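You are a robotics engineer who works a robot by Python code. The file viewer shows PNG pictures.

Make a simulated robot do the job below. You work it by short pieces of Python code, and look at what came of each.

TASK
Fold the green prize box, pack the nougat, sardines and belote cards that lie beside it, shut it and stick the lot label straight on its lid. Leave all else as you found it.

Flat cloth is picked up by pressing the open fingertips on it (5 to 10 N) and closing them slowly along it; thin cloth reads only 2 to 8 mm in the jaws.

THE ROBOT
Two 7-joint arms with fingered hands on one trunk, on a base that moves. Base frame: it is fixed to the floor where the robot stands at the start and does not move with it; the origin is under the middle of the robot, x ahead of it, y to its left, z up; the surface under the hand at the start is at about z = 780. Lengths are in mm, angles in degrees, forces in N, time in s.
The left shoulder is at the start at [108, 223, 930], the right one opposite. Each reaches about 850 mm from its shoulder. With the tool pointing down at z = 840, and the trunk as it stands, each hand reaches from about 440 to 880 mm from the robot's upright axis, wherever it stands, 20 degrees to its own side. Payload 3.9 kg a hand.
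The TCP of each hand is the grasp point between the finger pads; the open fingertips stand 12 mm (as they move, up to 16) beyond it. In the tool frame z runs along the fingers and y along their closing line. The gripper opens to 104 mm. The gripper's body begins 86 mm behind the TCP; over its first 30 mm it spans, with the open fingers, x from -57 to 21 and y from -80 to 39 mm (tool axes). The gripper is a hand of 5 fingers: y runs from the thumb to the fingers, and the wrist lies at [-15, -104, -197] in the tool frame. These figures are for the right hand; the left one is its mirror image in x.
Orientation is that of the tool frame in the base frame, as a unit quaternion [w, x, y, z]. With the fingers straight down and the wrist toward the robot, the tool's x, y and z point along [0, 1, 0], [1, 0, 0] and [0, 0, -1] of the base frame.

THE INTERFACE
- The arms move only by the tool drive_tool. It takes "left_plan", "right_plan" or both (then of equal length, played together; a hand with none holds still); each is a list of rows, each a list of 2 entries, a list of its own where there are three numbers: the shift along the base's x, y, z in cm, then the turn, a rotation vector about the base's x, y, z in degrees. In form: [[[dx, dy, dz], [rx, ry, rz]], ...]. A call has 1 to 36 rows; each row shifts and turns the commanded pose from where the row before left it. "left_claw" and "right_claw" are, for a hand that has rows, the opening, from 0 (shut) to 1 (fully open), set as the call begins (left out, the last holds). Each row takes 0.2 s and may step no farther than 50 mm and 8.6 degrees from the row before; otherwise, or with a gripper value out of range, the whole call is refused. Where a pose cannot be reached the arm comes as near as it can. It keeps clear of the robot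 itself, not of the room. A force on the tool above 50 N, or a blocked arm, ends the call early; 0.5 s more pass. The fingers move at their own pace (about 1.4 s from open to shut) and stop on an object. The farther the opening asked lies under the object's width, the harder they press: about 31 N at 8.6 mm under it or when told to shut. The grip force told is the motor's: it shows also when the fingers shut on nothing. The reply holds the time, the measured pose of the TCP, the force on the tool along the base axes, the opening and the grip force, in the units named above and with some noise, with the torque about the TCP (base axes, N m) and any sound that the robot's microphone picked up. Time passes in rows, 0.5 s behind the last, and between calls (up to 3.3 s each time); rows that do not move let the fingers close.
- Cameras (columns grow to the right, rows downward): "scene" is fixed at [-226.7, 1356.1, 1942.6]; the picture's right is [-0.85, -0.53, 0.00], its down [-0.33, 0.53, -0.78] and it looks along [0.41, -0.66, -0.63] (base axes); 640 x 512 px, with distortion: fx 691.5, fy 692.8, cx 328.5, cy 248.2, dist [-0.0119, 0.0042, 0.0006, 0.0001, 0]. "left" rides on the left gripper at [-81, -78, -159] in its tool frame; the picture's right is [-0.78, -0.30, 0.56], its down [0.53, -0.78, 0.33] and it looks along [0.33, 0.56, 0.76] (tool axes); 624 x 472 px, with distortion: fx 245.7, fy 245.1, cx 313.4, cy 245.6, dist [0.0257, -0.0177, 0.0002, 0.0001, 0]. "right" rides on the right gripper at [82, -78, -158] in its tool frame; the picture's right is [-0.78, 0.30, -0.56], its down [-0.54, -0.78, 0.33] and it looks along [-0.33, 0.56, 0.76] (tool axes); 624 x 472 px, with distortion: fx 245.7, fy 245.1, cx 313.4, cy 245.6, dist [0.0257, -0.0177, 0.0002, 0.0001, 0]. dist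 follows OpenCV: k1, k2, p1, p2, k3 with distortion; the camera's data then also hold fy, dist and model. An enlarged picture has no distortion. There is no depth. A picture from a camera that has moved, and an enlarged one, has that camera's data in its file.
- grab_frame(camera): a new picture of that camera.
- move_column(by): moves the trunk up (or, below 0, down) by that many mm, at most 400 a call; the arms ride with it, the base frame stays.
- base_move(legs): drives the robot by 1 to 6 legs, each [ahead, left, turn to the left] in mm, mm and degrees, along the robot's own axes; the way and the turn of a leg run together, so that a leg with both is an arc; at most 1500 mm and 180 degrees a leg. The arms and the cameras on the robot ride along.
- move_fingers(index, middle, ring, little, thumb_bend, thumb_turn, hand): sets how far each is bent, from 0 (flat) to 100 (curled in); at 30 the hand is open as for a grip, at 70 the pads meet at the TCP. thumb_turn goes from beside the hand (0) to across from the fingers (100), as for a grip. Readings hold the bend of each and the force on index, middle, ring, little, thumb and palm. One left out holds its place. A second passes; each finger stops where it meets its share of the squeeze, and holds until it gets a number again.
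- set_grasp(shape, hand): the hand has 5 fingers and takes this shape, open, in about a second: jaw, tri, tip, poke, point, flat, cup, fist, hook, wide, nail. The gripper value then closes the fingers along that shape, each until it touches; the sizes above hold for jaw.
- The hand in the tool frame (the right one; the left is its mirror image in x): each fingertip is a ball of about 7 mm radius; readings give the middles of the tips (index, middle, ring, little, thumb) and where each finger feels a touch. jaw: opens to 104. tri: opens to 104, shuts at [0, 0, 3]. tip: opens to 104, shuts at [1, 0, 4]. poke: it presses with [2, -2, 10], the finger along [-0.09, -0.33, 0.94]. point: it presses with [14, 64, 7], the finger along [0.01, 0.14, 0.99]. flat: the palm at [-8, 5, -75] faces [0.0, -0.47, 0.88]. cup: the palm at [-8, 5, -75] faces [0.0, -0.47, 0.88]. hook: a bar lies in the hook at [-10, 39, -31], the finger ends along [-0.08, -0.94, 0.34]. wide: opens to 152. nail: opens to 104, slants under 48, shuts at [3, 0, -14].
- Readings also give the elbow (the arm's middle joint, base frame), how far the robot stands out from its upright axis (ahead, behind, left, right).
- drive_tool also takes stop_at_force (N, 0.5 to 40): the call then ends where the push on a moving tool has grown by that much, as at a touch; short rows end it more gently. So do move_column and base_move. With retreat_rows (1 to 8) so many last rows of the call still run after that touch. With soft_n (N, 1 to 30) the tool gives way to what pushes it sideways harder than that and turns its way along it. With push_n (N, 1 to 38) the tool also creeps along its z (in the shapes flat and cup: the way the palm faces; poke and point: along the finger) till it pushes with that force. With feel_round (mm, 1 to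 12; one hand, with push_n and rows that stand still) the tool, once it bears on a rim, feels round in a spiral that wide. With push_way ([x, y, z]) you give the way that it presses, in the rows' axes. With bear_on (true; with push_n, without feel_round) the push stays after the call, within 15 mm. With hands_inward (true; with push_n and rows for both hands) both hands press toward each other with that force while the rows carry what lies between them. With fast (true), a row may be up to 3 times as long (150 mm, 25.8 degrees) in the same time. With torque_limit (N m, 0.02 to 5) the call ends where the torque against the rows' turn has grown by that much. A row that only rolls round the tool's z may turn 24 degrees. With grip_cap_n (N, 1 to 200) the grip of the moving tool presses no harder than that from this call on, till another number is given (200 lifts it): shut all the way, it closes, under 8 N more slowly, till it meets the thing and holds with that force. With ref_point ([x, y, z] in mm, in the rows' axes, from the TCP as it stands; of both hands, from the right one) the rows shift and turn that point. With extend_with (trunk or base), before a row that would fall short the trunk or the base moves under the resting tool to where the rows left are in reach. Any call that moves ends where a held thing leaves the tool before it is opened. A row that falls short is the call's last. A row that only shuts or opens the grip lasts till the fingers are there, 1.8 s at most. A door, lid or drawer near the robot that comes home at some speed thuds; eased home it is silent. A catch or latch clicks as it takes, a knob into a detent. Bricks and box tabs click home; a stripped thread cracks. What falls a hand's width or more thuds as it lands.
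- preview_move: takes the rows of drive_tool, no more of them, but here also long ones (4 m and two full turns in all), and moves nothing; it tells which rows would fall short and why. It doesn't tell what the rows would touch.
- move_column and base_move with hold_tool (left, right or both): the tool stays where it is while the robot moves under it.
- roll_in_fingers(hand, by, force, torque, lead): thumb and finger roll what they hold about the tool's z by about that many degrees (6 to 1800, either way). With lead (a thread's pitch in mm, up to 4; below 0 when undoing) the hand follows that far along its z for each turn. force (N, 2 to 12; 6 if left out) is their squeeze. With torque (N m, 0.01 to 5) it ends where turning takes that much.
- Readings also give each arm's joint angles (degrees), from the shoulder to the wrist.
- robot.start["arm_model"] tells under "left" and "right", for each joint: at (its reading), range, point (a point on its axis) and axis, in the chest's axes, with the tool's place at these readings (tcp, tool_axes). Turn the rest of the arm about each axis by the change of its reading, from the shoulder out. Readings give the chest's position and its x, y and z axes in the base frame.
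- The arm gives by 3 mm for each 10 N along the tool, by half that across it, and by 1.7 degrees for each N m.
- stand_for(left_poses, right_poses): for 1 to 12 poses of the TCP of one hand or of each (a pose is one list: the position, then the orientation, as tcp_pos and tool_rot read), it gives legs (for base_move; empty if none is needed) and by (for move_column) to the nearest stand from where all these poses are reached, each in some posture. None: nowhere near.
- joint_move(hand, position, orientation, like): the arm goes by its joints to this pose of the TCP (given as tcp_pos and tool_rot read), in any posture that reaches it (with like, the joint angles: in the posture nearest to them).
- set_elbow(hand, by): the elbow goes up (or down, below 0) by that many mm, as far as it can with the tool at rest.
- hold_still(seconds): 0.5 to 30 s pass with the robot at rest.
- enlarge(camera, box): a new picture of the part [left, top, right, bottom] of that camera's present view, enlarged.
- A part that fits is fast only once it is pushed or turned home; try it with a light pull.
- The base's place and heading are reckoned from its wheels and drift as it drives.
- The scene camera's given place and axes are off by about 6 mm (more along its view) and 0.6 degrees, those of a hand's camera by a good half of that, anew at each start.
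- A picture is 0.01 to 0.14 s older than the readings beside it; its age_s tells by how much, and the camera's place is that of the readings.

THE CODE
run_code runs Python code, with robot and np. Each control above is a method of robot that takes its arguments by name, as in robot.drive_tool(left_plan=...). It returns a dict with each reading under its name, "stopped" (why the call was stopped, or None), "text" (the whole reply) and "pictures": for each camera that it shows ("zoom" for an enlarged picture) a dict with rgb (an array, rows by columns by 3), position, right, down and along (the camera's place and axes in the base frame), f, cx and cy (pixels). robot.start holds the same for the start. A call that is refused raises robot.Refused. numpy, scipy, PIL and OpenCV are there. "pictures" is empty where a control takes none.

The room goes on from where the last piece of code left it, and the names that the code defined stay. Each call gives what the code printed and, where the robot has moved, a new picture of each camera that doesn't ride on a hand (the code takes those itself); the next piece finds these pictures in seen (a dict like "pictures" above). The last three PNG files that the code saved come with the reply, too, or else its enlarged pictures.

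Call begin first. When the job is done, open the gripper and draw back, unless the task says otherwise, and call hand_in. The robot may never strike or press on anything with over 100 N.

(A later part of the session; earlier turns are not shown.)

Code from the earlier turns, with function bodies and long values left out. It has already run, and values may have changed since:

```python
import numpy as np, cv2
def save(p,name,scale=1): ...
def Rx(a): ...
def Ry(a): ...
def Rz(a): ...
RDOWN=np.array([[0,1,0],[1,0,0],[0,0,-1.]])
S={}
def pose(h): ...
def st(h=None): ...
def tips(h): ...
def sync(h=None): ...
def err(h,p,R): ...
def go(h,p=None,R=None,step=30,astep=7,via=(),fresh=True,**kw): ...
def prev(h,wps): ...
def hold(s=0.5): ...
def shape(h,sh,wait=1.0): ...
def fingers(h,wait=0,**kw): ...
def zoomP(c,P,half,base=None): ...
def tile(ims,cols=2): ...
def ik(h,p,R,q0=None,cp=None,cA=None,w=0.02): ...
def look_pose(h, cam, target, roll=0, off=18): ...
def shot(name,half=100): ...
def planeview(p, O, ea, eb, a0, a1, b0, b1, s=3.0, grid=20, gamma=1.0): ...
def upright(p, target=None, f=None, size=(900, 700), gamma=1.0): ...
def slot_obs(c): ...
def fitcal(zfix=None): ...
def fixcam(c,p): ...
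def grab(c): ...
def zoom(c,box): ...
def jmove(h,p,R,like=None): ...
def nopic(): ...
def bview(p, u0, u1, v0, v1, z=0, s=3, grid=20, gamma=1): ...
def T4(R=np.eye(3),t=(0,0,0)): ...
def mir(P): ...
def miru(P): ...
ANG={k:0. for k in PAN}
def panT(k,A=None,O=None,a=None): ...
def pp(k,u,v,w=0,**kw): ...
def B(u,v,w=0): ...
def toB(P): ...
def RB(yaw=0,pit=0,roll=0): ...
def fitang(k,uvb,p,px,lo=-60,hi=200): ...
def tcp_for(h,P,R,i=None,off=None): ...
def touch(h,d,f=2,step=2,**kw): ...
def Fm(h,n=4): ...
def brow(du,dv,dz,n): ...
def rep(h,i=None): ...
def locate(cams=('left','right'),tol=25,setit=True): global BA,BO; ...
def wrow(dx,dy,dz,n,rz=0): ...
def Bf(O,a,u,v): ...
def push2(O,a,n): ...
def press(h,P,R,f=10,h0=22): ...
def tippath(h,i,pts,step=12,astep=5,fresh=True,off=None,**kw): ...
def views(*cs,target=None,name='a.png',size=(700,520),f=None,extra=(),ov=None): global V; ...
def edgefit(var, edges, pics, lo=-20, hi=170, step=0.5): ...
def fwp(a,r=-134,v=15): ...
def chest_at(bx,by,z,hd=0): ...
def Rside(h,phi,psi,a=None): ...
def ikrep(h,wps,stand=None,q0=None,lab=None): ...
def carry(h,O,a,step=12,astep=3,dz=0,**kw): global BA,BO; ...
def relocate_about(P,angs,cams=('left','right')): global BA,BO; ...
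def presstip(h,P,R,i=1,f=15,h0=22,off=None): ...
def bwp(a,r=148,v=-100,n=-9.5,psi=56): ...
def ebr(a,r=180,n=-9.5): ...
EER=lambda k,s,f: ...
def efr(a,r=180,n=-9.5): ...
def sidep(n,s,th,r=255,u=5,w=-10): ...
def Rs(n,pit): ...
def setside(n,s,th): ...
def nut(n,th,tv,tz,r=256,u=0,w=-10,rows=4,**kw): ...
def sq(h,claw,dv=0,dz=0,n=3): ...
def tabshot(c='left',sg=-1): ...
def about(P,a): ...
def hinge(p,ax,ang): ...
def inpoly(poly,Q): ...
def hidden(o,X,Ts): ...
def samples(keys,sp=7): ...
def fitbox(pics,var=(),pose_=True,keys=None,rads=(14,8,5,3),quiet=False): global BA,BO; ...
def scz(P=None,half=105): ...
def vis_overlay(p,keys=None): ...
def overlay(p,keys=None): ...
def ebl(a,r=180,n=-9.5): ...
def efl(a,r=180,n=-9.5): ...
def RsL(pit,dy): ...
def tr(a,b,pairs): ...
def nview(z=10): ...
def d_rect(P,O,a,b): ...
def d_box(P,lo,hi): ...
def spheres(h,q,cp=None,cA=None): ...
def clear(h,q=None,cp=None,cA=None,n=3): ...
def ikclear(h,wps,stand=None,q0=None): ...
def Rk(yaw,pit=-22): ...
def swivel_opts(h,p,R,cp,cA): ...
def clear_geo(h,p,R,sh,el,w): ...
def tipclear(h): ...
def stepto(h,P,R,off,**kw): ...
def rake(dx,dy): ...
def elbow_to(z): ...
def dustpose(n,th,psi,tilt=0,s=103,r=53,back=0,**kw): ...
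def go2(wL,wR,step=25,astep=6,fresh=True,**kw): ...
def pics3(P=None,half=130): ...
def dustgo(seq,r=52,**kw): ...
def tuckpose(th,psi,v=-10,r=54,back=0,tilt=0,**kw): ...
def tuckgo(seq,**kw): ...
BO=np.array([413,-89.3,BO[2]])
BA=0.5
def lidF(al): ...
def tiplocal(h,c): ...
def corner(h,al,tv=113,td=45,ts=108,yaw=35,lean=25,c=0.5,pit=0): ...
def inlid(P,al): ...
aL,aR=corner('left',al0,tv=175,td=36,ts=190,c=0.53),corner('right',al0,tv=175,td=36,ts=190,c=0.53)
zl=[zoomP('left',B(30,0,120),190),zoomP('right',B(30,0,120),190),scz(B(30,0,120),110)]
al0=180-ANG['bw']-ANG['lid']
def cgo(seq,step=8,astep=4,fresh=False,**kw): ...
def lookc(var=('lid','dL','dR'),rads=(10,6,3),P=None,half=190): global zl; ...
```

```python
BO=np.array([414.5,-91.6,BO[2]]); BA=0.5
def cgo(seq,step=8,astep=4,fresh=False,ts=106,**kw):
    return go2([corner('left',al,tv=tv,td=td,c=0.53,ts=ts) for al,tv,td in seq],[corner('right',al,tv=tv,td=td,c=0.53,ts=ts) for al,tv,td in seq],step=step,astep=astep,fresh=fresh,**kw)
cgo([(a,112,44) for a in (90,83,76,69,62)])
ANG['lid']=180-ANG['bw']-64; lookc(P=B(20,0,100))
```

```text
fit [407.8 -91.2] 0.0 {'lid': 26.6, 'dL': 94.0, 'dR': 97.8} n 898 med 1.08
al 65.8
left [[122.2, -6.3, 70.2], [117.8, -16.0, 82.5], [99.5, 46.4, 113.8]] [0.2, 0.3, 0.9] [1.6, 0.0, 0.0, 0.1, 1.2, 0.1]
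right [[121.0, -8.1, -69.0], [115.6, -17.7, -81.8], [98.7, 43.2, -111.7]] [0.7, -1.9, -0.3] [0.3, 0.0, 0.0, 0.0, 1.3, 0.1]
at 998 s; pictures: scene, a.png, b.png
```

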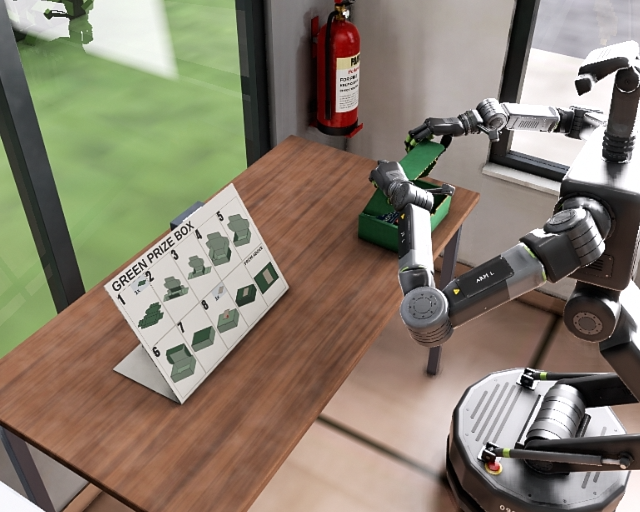

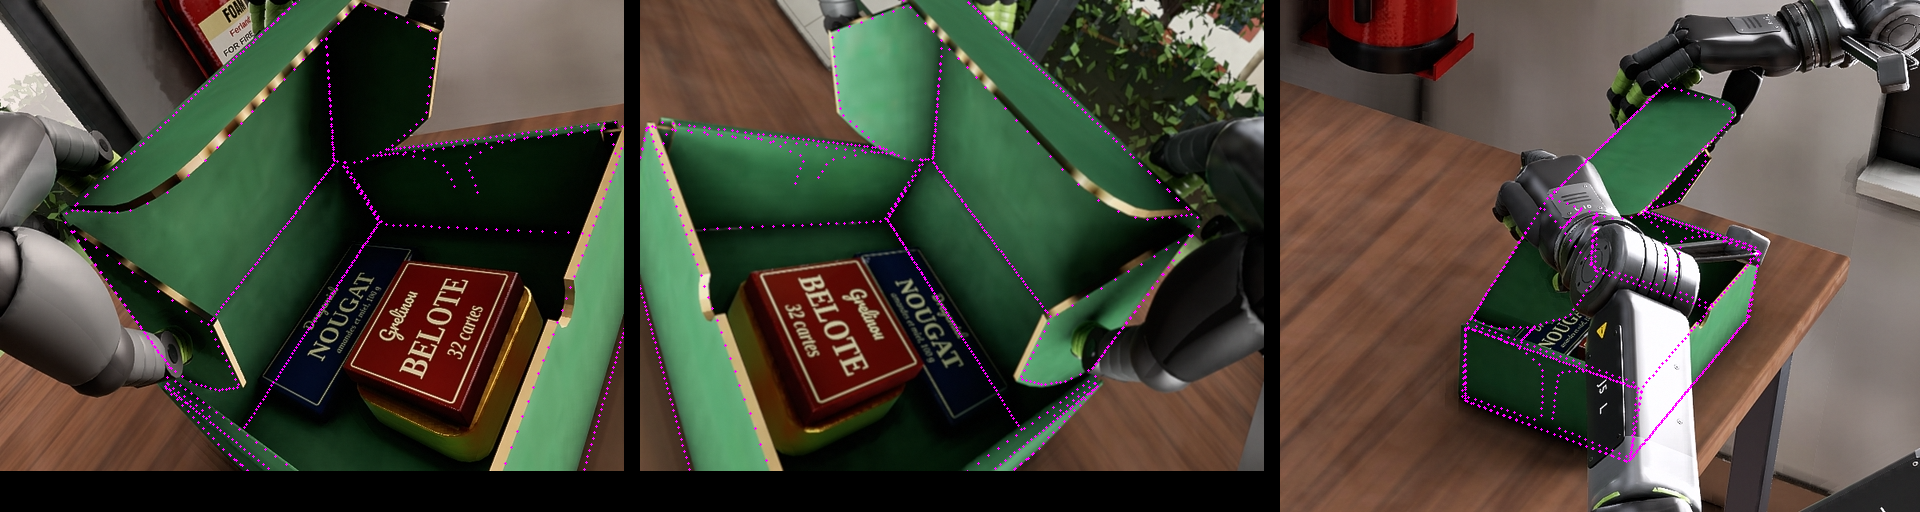

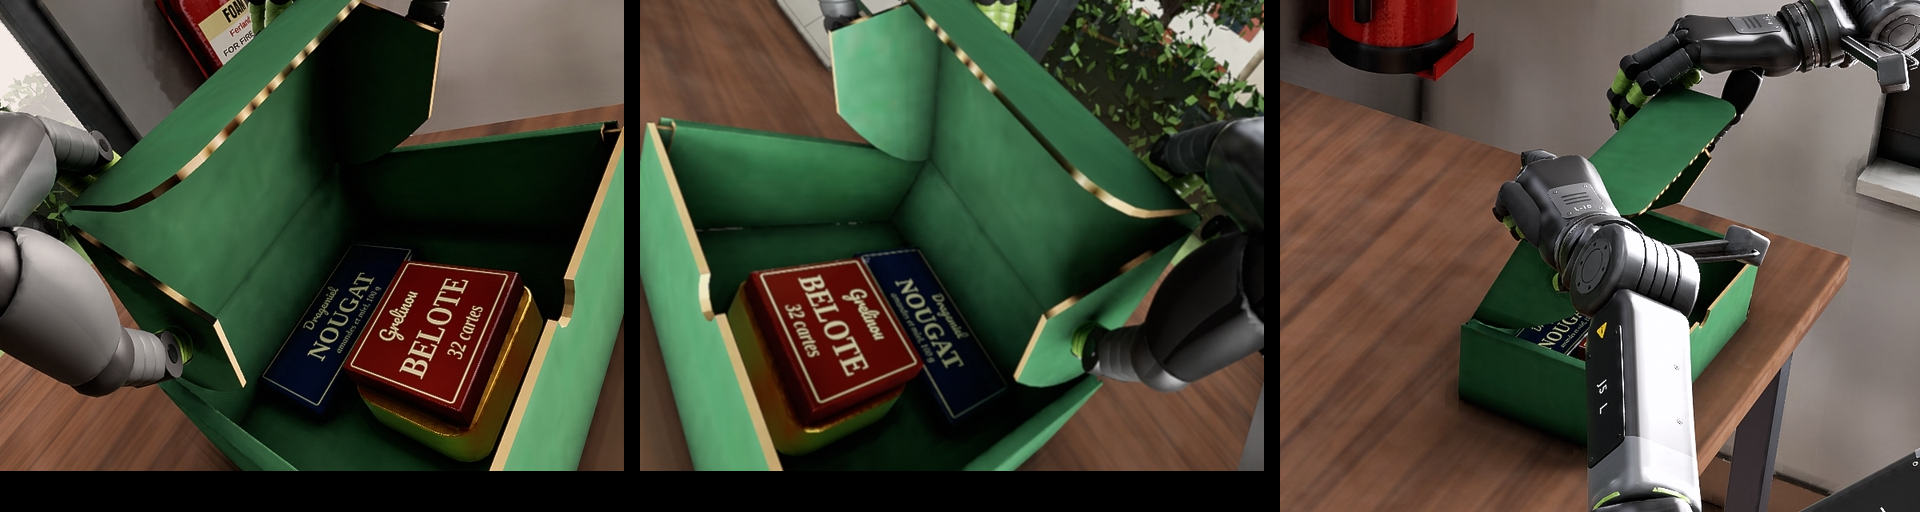

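```python
BO=np.array([410,-91.4,BO[2]]); BA=0.3
cgo([(a,112,44) for a in (57,50,43)],ts=102)
ANG['lid']=180-ANG['bw']-45; lookc(var=('bw','lid','dL','dR','tuck'),P=B(10,0,90),half=210)
```

```text
fit [408.9 -90.4] -0.1 {'bw': 89.5, 'lid': 45.4, 'dL': 95.2, 'dR': 97.8, 'tuck': 66.6} n 1243 med 1.12
al 45.2
left [[116.9, -6.9, 69.2], [112.3, -16.8, 80.6], [95.9, 45.6, 111.6]] [0.7, 0.9, 0.1] [1.8, 0.0, 0.0, 0.0, 1.6, 0.1]
right [[118.0, -6.4, -70.5], [112.0, -16.8, -84.5], [96.5, 44.4, -114.5]] [0.0, -1.8, 0.4] [0.6, 0.0, 0.1, 0.1, 1.5, 0.0]
at 1000 s; pictures: scene, a.png, b.png
```

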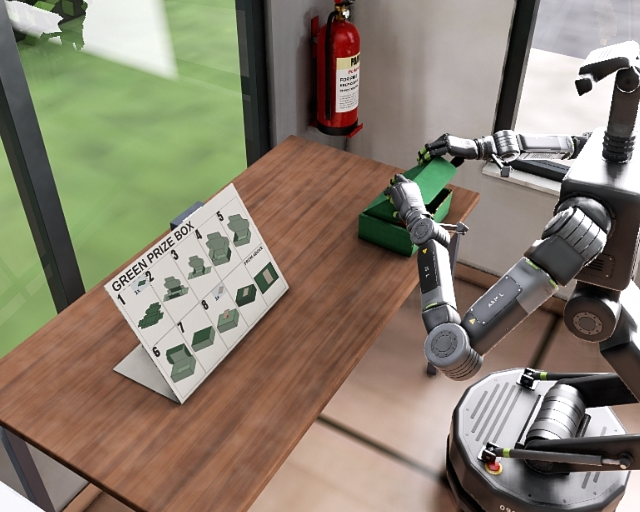

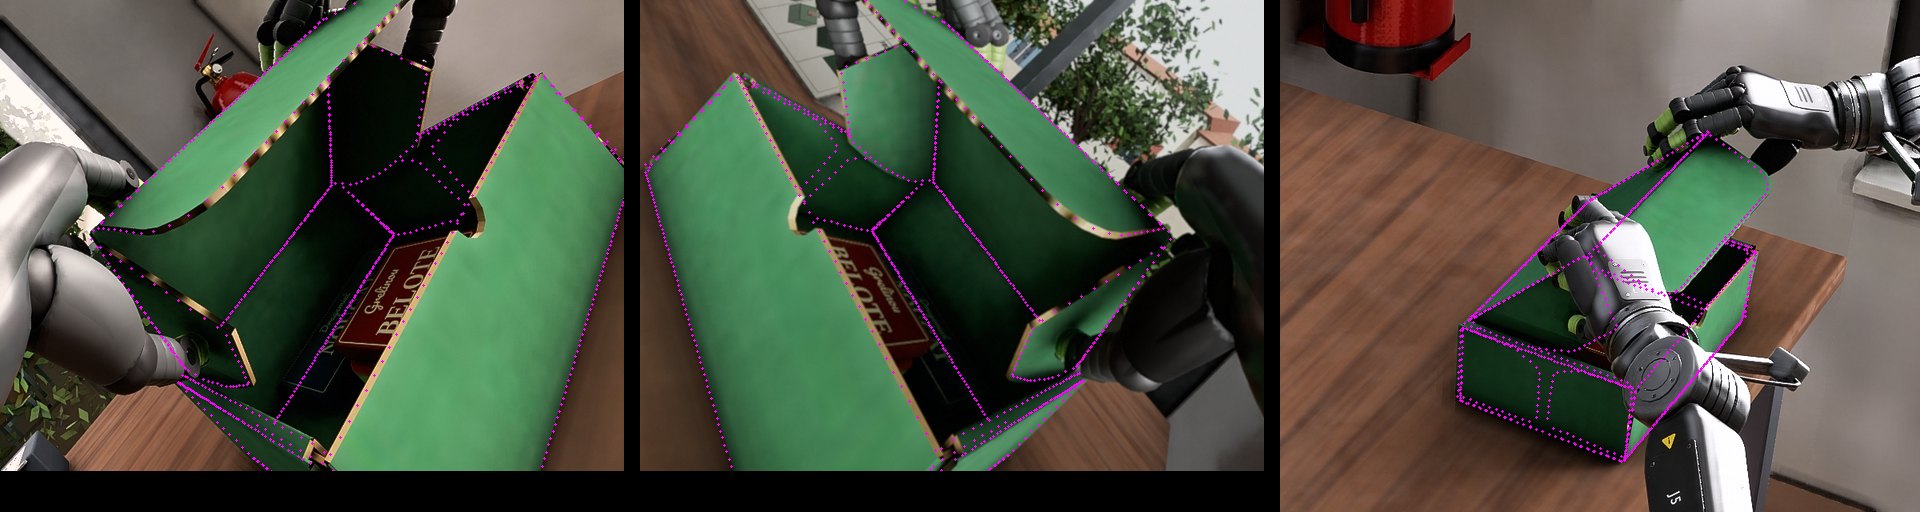

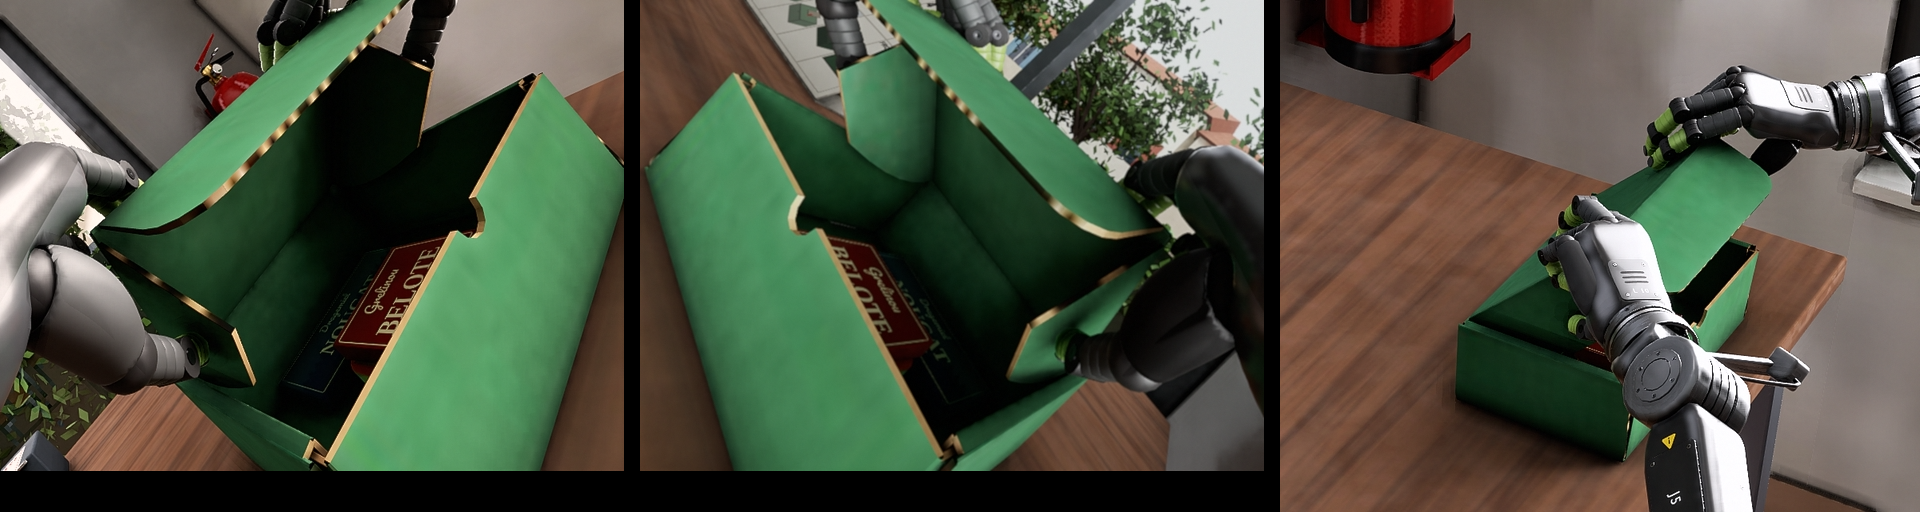

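```python
BO=np.array([409.5,-90.8,BO[2]]); BA=0.1
cgo([(a,112,44) for a in (39,34.5)],ts=100)
ANG['lid']=180-ANG['bw']-36.5
go('right',*corner('right',34.5,tv=135,td=38,ts=104,c=0.53),step=8,fresh=False)
go('right',*corner('right',40,tv=160,td=10,ts=120,c=0.53),step=15,fresh=False)
lookc(var=('bw','lid','tuck'),P=B(0,0,90),half=220)
```

```text
err right (array([ 2. ,  1.1, -2. ]), array([0.1, 0.3, 0. ]))
fit [407.9 -90. ] -0.2 {'bw': 88.6, 'lid': 55.6, 'tuck': 67.3} n 1104 med 0.88
al 35.7
left [[118.4, -5.1, 65.6], [113.1, -15.0, 78.0], [97.9, 47.7, 109.7]] [0.0, 1.0, 1.2] [1.4, 0.0, 0.1, 0.0, 1.3, 0.0]
right [[134.4, -52.5, -118.0], [127.5, -61.7, -131.2], [119.7, -0.3, -160.0]] [0.3, 0.0, 0.1] [0.0, 0.0, 0.0, 0.0, 0.1, 0.0]
at 1004 s; pictures: scene, a.png, b.png
```

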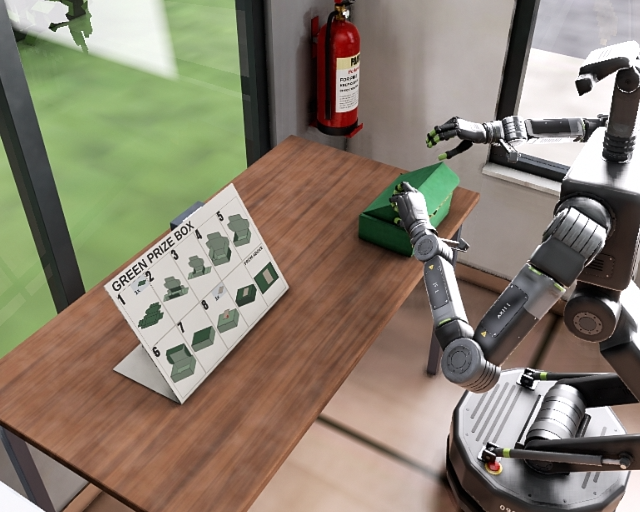

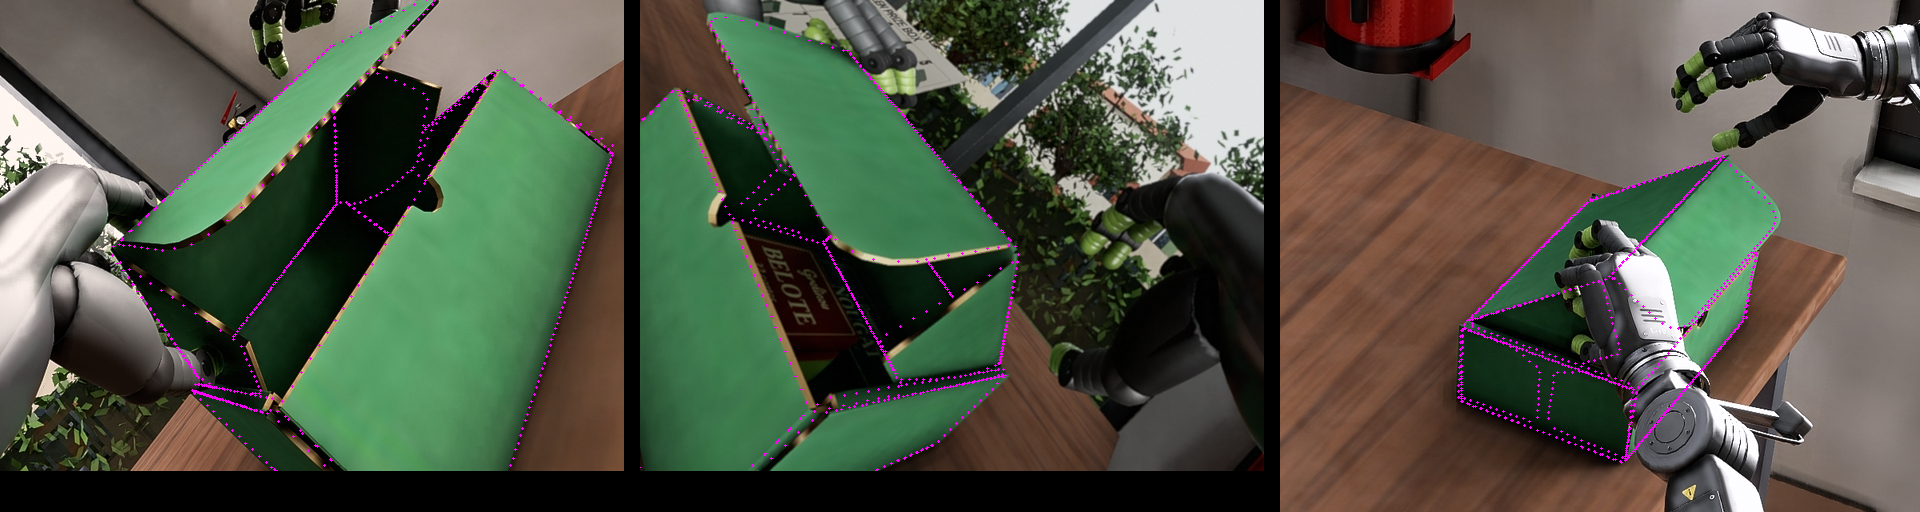

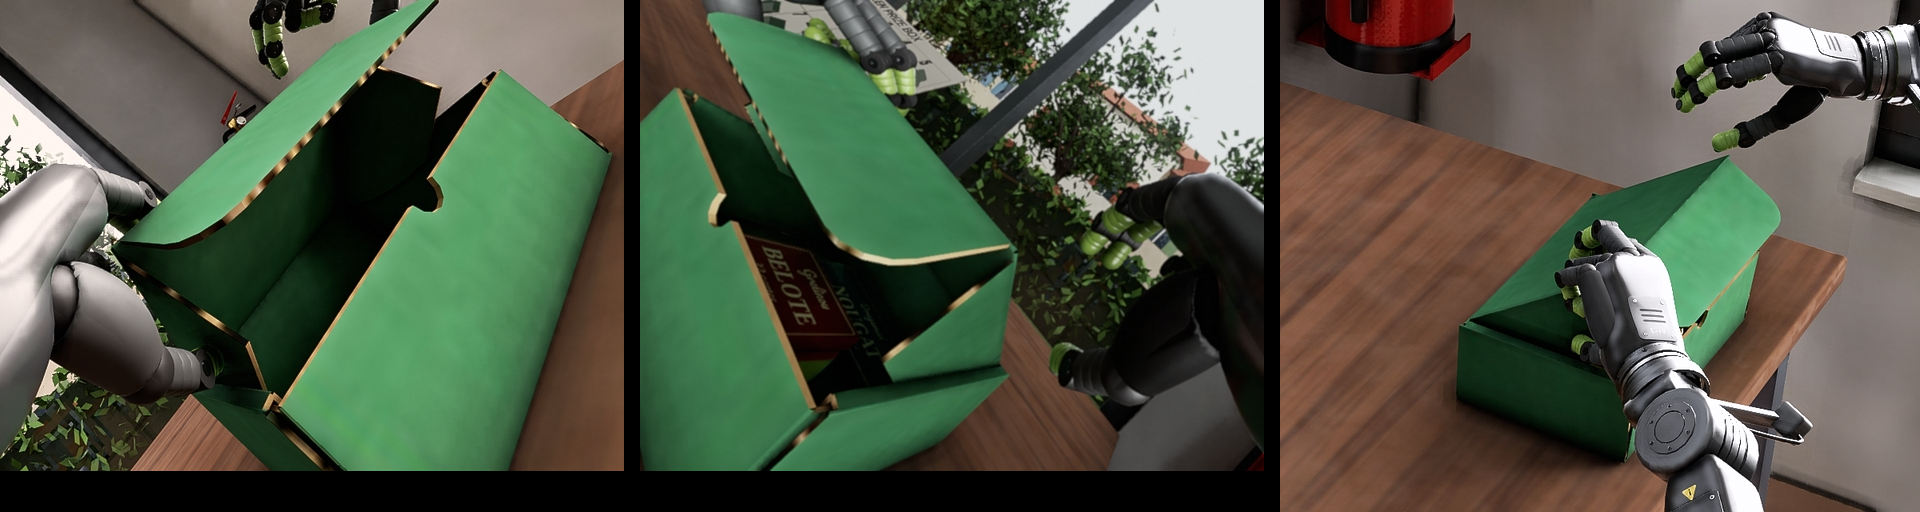

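```python
ANG['dR']=88.5
def tcorner(al,ts,td,v=-8,pit=38,yaw=6,c=0.48):
    H,F=lidF(al); Rl=Ry(pit)@Rz(yaw)@RDOWN; tl=tiplocal('right',c)
    return H+F@(np.array([-td,v,ts])-Rl@tl[2]), F@Rl
al=35.7
p,R=tcorner(al,155,43); print(inlid(p+tiplocal('right',0.48)@R.T,al).round(1).tolist())
a1=tcorner(al,215,-15); a2=tcorner(al,190,31)
ikclear('right',[a1,a2,tcorner(al,155,43),tcorner(20,155,43),tcorner(0,165,20,pit=70)])
def hs(h,p=None,R=None):
    if p is None: p,R=pose(h)
    m=-1 if h=='left' else 1; T=lambda x,y,z: p+R@np.array([m*x,y,z])
    return [(T(82,-78,-158),26),(T(50,-76,-156),16),(T(-15,-66,-143),44),(T(-15,-104,-197),56),(T(5,0,-90),22),(T(-38,0,-90),22),(T(5,25,-78),17),(T(-40,20,-80),17),(T(-15,-35,-112),32),(T(0,35,-20),15),(T(0,-35,-20),15),(T(-35,0,-50),20)]
def hh(a,b): return round(min(np.linalg.norm(p-q)-r-s for p,r in a for q,s in b))
print([hh(hs('left'),hs('right',*w)) for w in (a1,a2,tcorner(al,155,43),tcorner(20,155,43))])
go('right',*a2,via=[(B(-30,-150,235),RB(20,-25)),a1],claw=0.48,step=20)
lookc(var=('lid','tuck'),P=B(-20,0,90),half=220,rads=(6,3))
```

```text
[[114.8, -6.8, 4.8], [113.4, -7.9, -12.2], [155.0, 43.0, -8.0]]
  0 [78, 21, -58, 127, 32, -113, 67] err 0 0 elb [234, -380, 1016] [(174, 'table', 'elbow'), (473, 'board', 'palm'), (530, 'strut', 'palm')]
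  1 [72, 23, -64, 129, 25, -109, 69] err 0 0 elb [219, -392, 986] [(149, 'table', 'elbow'), (461, 'board', 'palm'), (523, 'strut', 'palm')]
  2 [70, 25, -66, 125, 21, -102, 69] err 0 0 elb [210, -401, 973] [(141, 'table', 'elbow'), (442, 'board', 'palm'), (510, 'strut', 'palm')]
  3 [63, 28, -80, 131, -7, -99, 76] err 0 0 elb [186, -415, 942] [(126, 'table', 'elbow'), (448, 'board', 'palm'), (524, 'strut', 'palm')]
  4 [62, 28, -77, 127, 6, -96, 74] err 0 0 elb [183, -415, 936] [(123, 'table', 'elbow'), (431, 'board', 'palm'), (513, 'disp', 'palm')]
[93, 62, 55, 51]
fit [409.7 -89. ] -0.1 {'lid': 56.4, 'tuck': 64.6} n 1035 med 0.81
al 35.0
left [[118.7, -6.7, 67.3], [113.2, -16.5, 79.8], [98.8, 46.4, 111.3]] [-0.4, 1.2, 2.1] [1.6, 0.1, 0.0, 0.0, 1.4, 0.0]
right [[149.8, -20.7, 8.4], [149.3, -22.8, -10.6], [190.1, 27.5, -8.1]] [-0.6, 0.9, -0.1] [0.1, 0.0, 0.0, 0.0, 0.1, 0.0]
at 1009 s; pictures: scene, a.png, b.png
```

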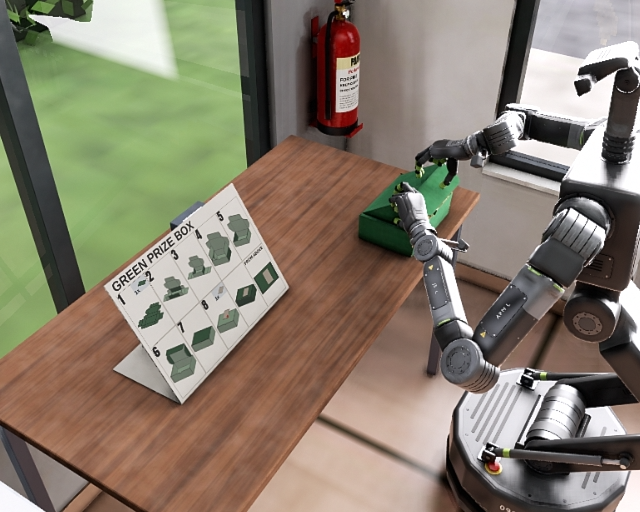

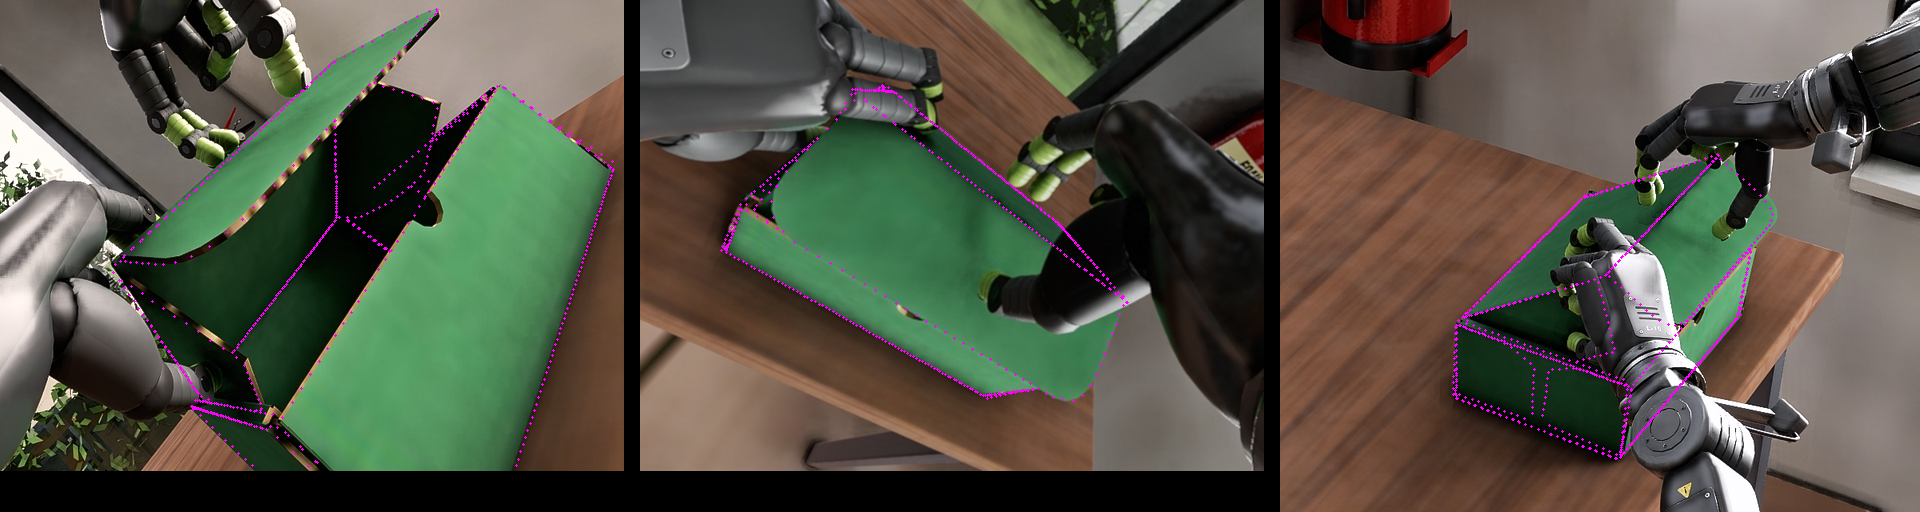

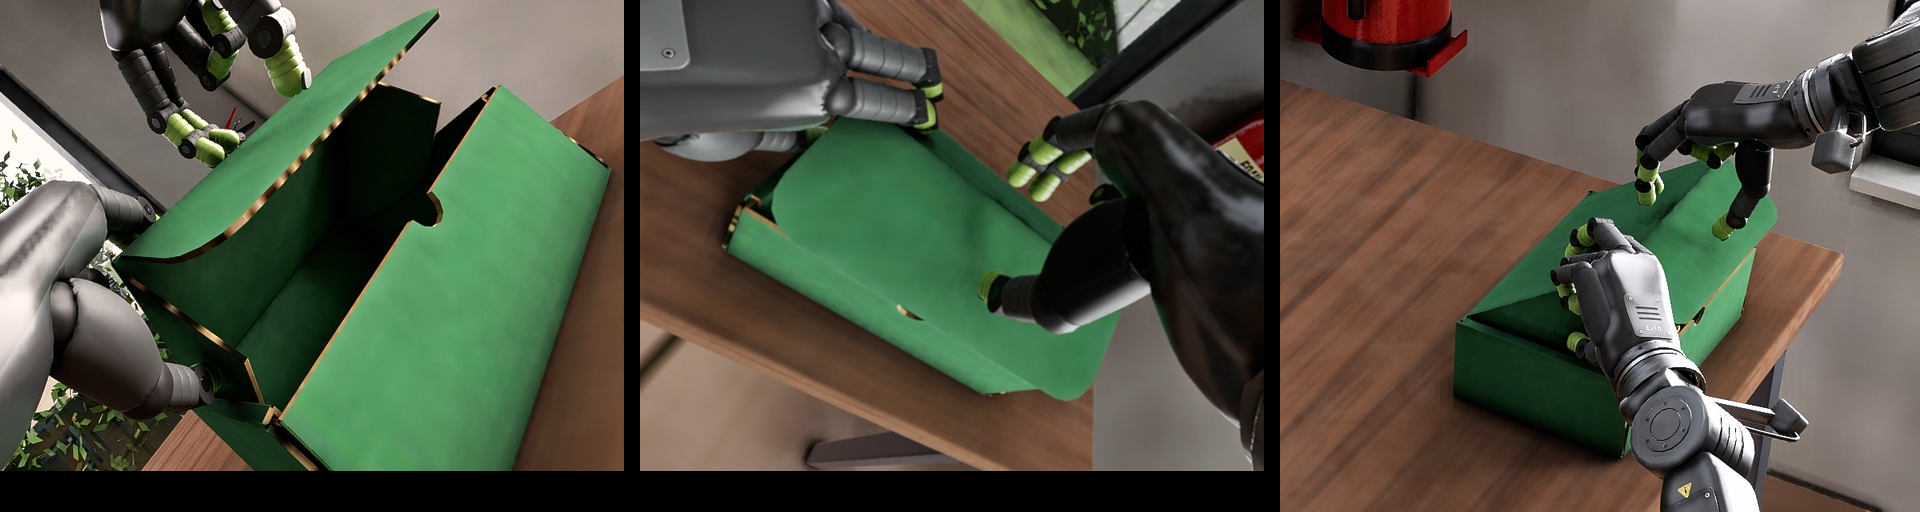

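```python
al=35.3; BO=np.array([409,-89.6,BO[2]]); BA=-0.1
def tgo(seq,step=5,**kw):
    w=[tcorner(*q) for q in seq]; return go('right',*w[-1],via=w[:-1],step=step,astep=3,fresh=False,**kw)
tgo([(al,180,37),(al,168,43),(al,155,46)])
ANG['tuck']=97
lookc(var=('lid','tuck','bw'),P=B(-20,0,90),half=220,rads=(12,6,3))
print('tip',toB(pp('tuck',381.5,0,-3)).round(1),'wall top',toB(pp('fw',-155.5,0,0)).round(1))
```

```text
fit [417.7 -92. ] 1.2 {'lid': 59.3, 'tuck': 85.0, 'bw': 89.0} n 966 med 0.83
al 31.7
left [[123.3, -10.1, 70.1], [116.8, -19.6, 83.0], [105.9, 42.2, 114.3]] [-0.7, 0.8, -0.2] [0.0, 0.0, 0.0, 0.0, 0.9, 0.0]
right [[121.1, -8.8, 11.1], [120.8, -10.7, -7.9], [164.8, 37.2, -5.2]] [-2.3, -0.7, 1.7] [0.1, 0.0, 0.1, 0.0, 2.7, 0.0]
tip [-95.4   0.   99.5] wall top [-81.1   0.   75.5]
at 1011 s; pictures: scene, a.png, b.png
```

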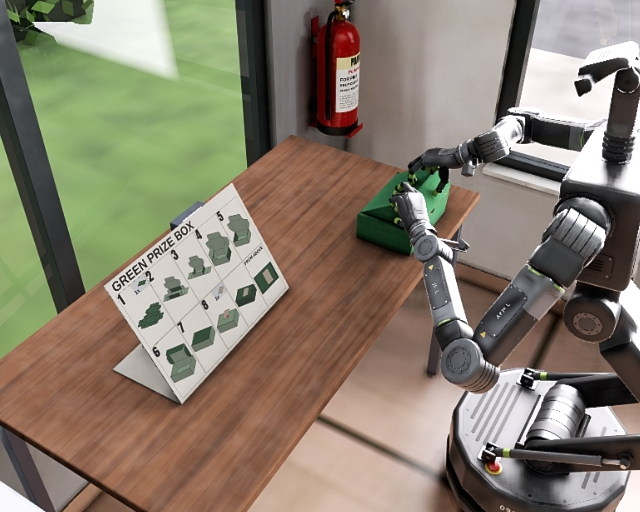

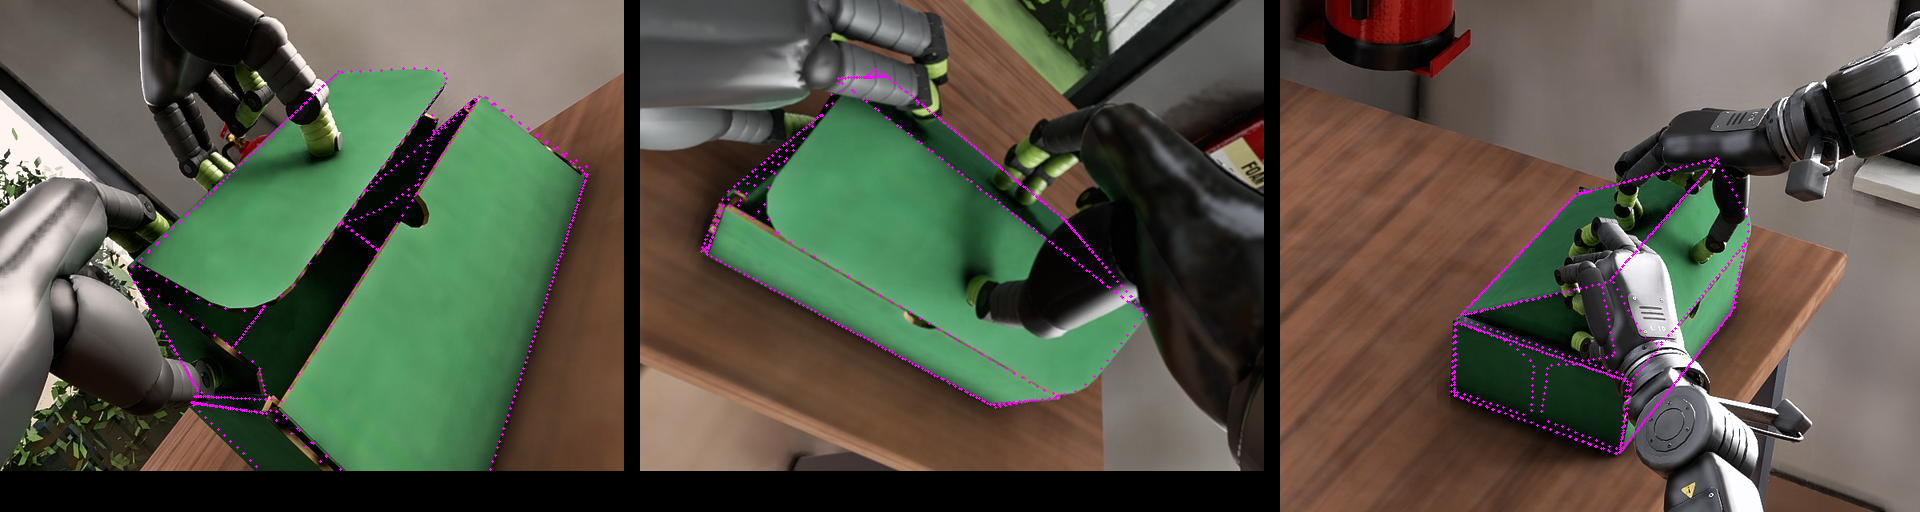

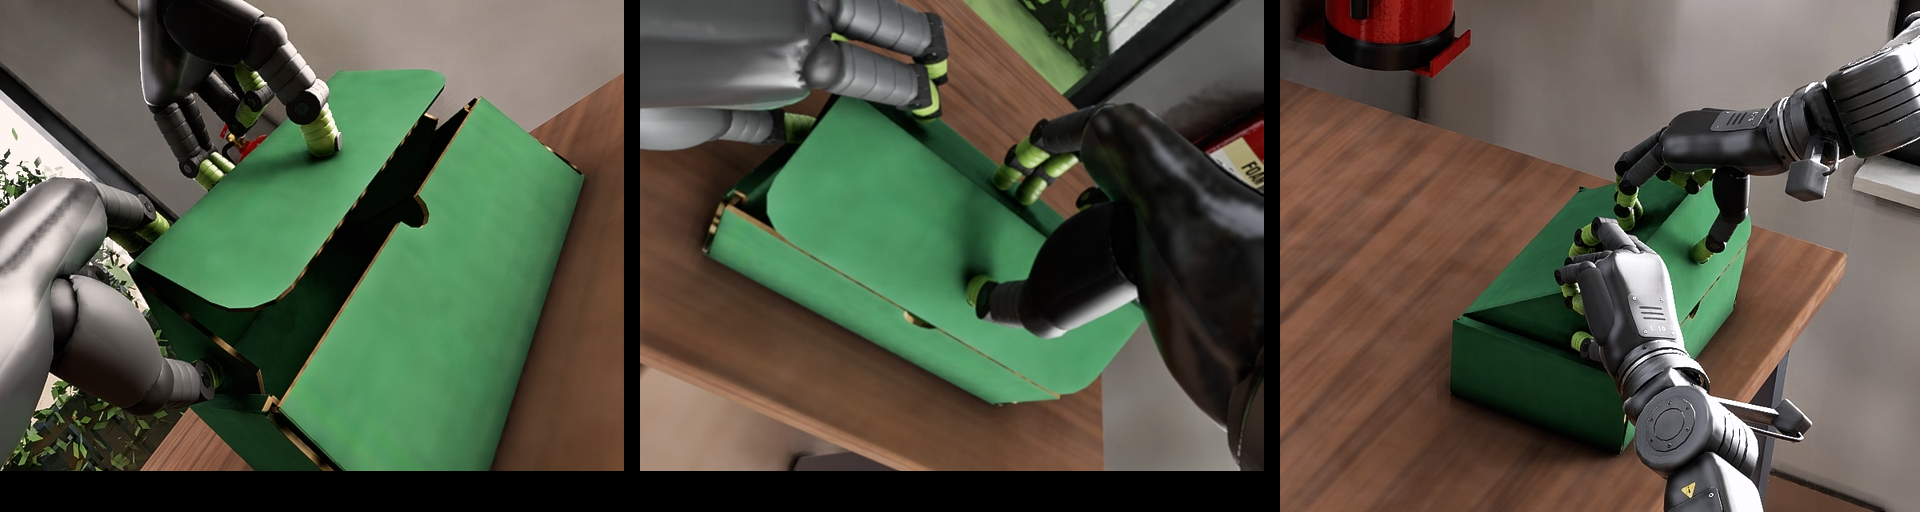

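```python
Rb=Rz(BA)@Ry(10)@Rz(-90+3)@RDOWN
cb=0.75
tl=tiplocal('left',cb)@Rb.T; print((tl@Rz(BA)).round(1))
pb=B(89.5,0,48)-np.array([min((tl@Rz(BA))[:,0]),0,0])
w0=corner('left',34.5,tv=150,td=25,ts=104,c=0.53)
wps=[w0,(B(20,190,190),RB(-50,-10)),(B(125,90,170),Rb),(pb+[22,0,90],Rb),(pb+[14,0,0],Rb),(pb,Rb)]
ikclear('left',wps); print([hh(hs('left',*w),hs('right')) for w in wps])
go('left',*w0,step=10)
go('left',*wps[4],via=wps[1:4],claw=cb)
st(); print(toB(tips('left'))[[0,1,4]].round(1))
zl=[zoomP('left',B(20,0,70),230),zoomP('right',B(-20,0,90),220),scz(B(10,0,100),100)]
ANG['dL']=88.5
fitbox(zl,var=('lid','tuck','bw'),rads=(8,5,3)); save(tile([overlay(z) for z in zl],3),'a.png')
print(toB(tips('left'))[[0,1,4]].round(1))
```

```text
[[ -4.1 -46.3  -2.8]
 [ 12.5 -45.4  -6.3]
 [ -2.9  46.9  -2. ]]
  0 [28, 48, -38, 122, 2, -13, 33] err 0 0 elb [28, 401, 892] [(113, 'table', 'wrist'), (286, 'board', 'flange'), (349, 'strut', 'palm')]
  1 [66, 41, -37, 101, 75, -77, -5] err 0 0 elb [157, 373, 986] [(170, 'table', 'elbow'), (240, 'board', 'palm'), (285, 'strut', 'palm')]
  2 [98, -3, -51, 7, 89, -91, -71] err 10 4 elb [254, 138, 1123] [(192, 'board', 'wrist'), (228, 'table', 'palm'), (278, 'strut', 'wrist')]
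  3 [95, -11, -54, 7, 91, -83, -66] err 12 5 elb [248, 92, 1106] [(197, 'table', 'palm'), (260, 'board', 'wrist'), (336, 'disp', 'wrist')]
  4 [87, -11, -55, 7, 90, -77, -71] err 11 5 elb [245, 91, 1061] [(108, 'table', 'palm'), (244, 'board', 'wrist'), (291, 'disp', 'wrist')]
  5 [87, -11, -56, 7, 91, -79, -71] err 6 3 elb [245, 90, 1060] [(105, 'table', 'palm'), (246, 'board', 'wrist'), (293, 'disp', 'wrist')]
[92, 117, 132, 108, 71, 63]
>> left hand out of reach, approached as far as the arm can: row 14 (row 14: the arm is stretched; short by 13.0 mm and 3.0 degrees)
  err left (array([  5.3,  96.1, 123.9]), array([-0.3, -1.4,  3.2]))
left p [530.6, 5.9, 954.4] F [0.7, -0.6, 0.3] T [-0.01, 0.01, -0.01] ff [0.0, 0.0, 0.0, 0.1, 0.1, 0.0] bend [40.0, 40.0, 95.0, 96.0, 41.0, 99.0] j [99, -1, -70, 10, 109, -91, -68] elb [258, 147, 1125]
right p [368.7, -94.5, 922.9] F [-0.7, 0.4, 1.5] T [0.0, 0.04, -0.02] ff [0.7, 0.0, 0.0, 0.0, 1.9, 0.1] bend [50.0, 51.0, 95.0, 96.0, 50.0, 100.0] j [76, 28, -74, 126, 25, -100, 76] elb [219, -412, 1008]
[[110.1  48.8 169.1]
 [128.   50.6 166.5]
 [110.1 142.7 169. ]]
fit [424.3 -90.7] 1.6 {'lid': 59.9, 'tuck': 77.4, 'bw': 89.2} n 955 med 0.7
[[103.7  46.9 169.1]
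 [121.7  48.6 166.5]
 [104.3 140.8 169. ]]
at 1017 s; pictures: scene, a.png
```

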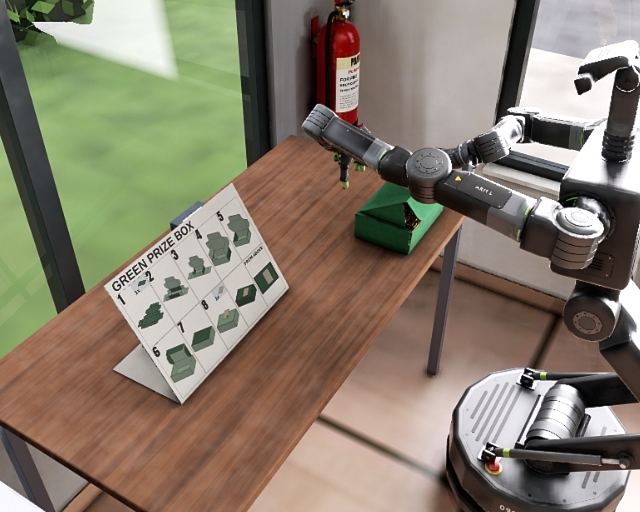

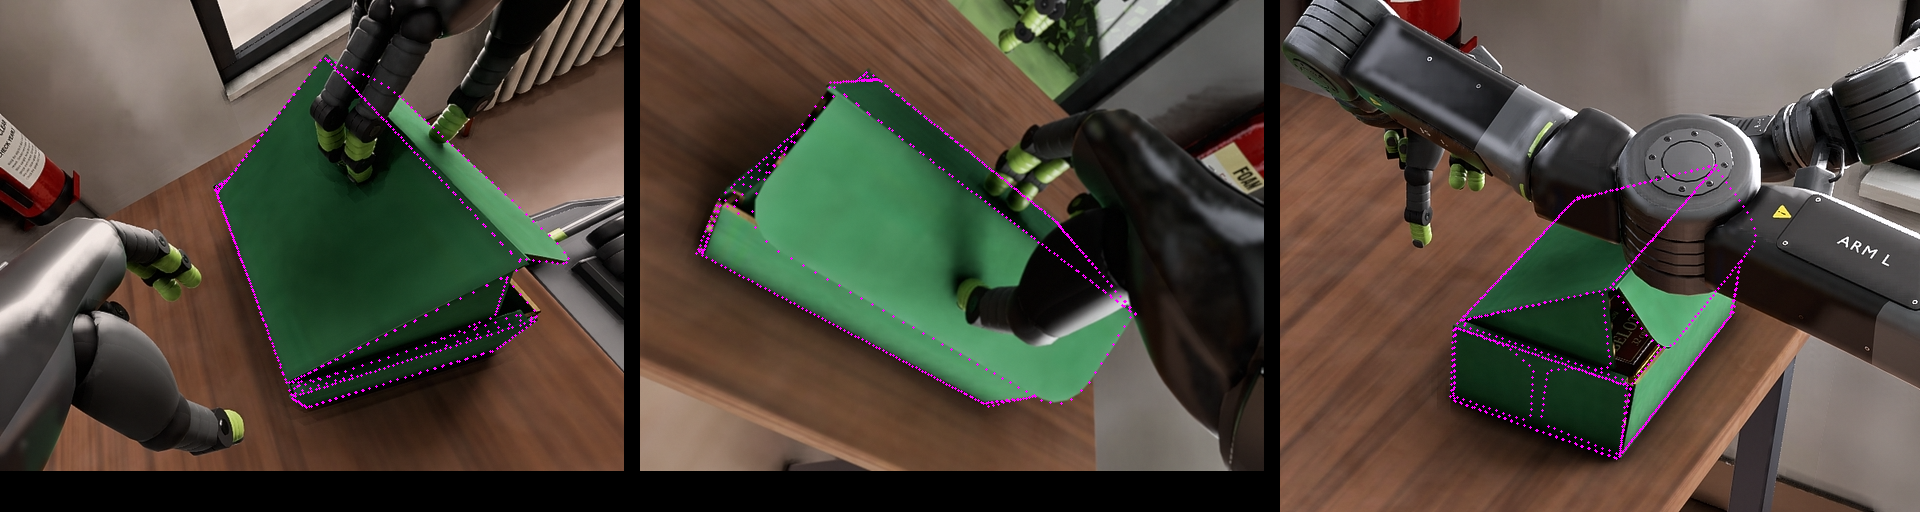

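```python
sync('left')
Rb=Rz(BA)@Ry(-3)@Rz(-90+3)@RDOWN
tl=tiplocal('left',cb)@Rb.T@Rz(BA); print(tl.round(1))
pb=B(88.5-tl[[0,2],0].min(),0,58)
wps=[(pb+[12,60,105],Rb),(pb+[12,5,60],Rb),(pb+[10,0,0],Rb),(pb,Rb)]
ikclear('left',wps); print([hh(hs('left',*w),hs('right')) for w in wps]); t=prev('left',wps); print(t)
if 'every row' in t:
    go('left',*wps[2],via=wps[:2],step=15)
    st(); print(toB(tips('left'))[[0,1,4]].round(1))
    zl=[zoomP('left',B(20,0,70),260),zoomP('right',B(-20,0,90),220),scz(B(10,0,100),100)]
    fitbox(zl,var=('lid','tuck','bw'),rads=(8,5,3)); save(tile([overlay(z) for z in zl],3),'a.png')
    print(toB(tips('left'))[[0,1,4]].round(1))
```

```text
[[ -3.4 -46.3  -3.7]
 [ 13.6 -45.4  -3.3]
 [ -2.3  46.9  -2.6]]
  0 [93, 10, -71, 42, 104, -77, -57] err 0 0 elb [256, 208, 1094] [(224, 'table', 'palm'), (233, 'board', 'wrist'), (307, 'strut', 'fore')]
  1 [90, 3, -73, 36, 102, -72, -58] err 0 0 elb [258, 164, 1076] [(179, 'table', 'palm'), (265, 'board', 'wrist'), (333, 'strut', 'fore')]
  2 [85, 1, -74, 34, 101, -67, -62] err 0 0 elb [254, 157, 1046] [(119, 'table', 'palm'), (256, 'board', 'wrist'), (311, 'disp', 'wrist')]
  3 [84, 4, -74, 41, 100, -66, -58] err 0 0 elb [253, 173, 1041] [(119, 'table', 'palm'), (260, 'board', 'wrist'), (318, 'disp', 'wrist')]
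[107, 66, 50, 43]
every row is in reach
left fingertips at the last pose, as now bent (base frame): [[511.0, -133.0, 836.0], [528.0, -132.0, 836.0], [537.0, -78.0, 897.0], [548.0, -76.0, 904.0], [512.0, -40.0, 837.0]]
left p [526.5, -86.3, 840.5] F [-0.4, 0.1, 0.0] T [0.0, -0.02, -0.05] ff [0.0, 0.0, 0.1, 0.0, 0.0, 0.0] bend [40.0, 40.0, 95.0, 96.0, 41.0, 99.0] j [86, 3, -78, 36, 105, -66, -61] elb [256, 164, 1050]
right p [368.6, -94.5, 922.6] F [-1.0, -0.6, 1.9] T [0.01, 0.07, 0.01] ff [0.4, 0.1, 0.0, 0.0, 1.4, 0.1] bend [50.0, 51.0, 95.0, 96.0, 50.0, 100.0] j [76, 28, -74, 126, 25, -100, 76] elb [218, -412, 1004]
[[ 95.5 -44.8  53.4]
 [113.7 -44.   54.4]
 [100.7  49.   55.1]]
fit [424.6 -90.8] 1.7 {'lid': 61.3, 'tuck': 74.3, 'bw': 88.6} n 692 med 0.69
[[ 95.2 -44.9  53.4]
 [113.3 -44.1  54.4]
 [100.6  48.9  55.1]]
at 1021 s; pictures: scene, a.png
```

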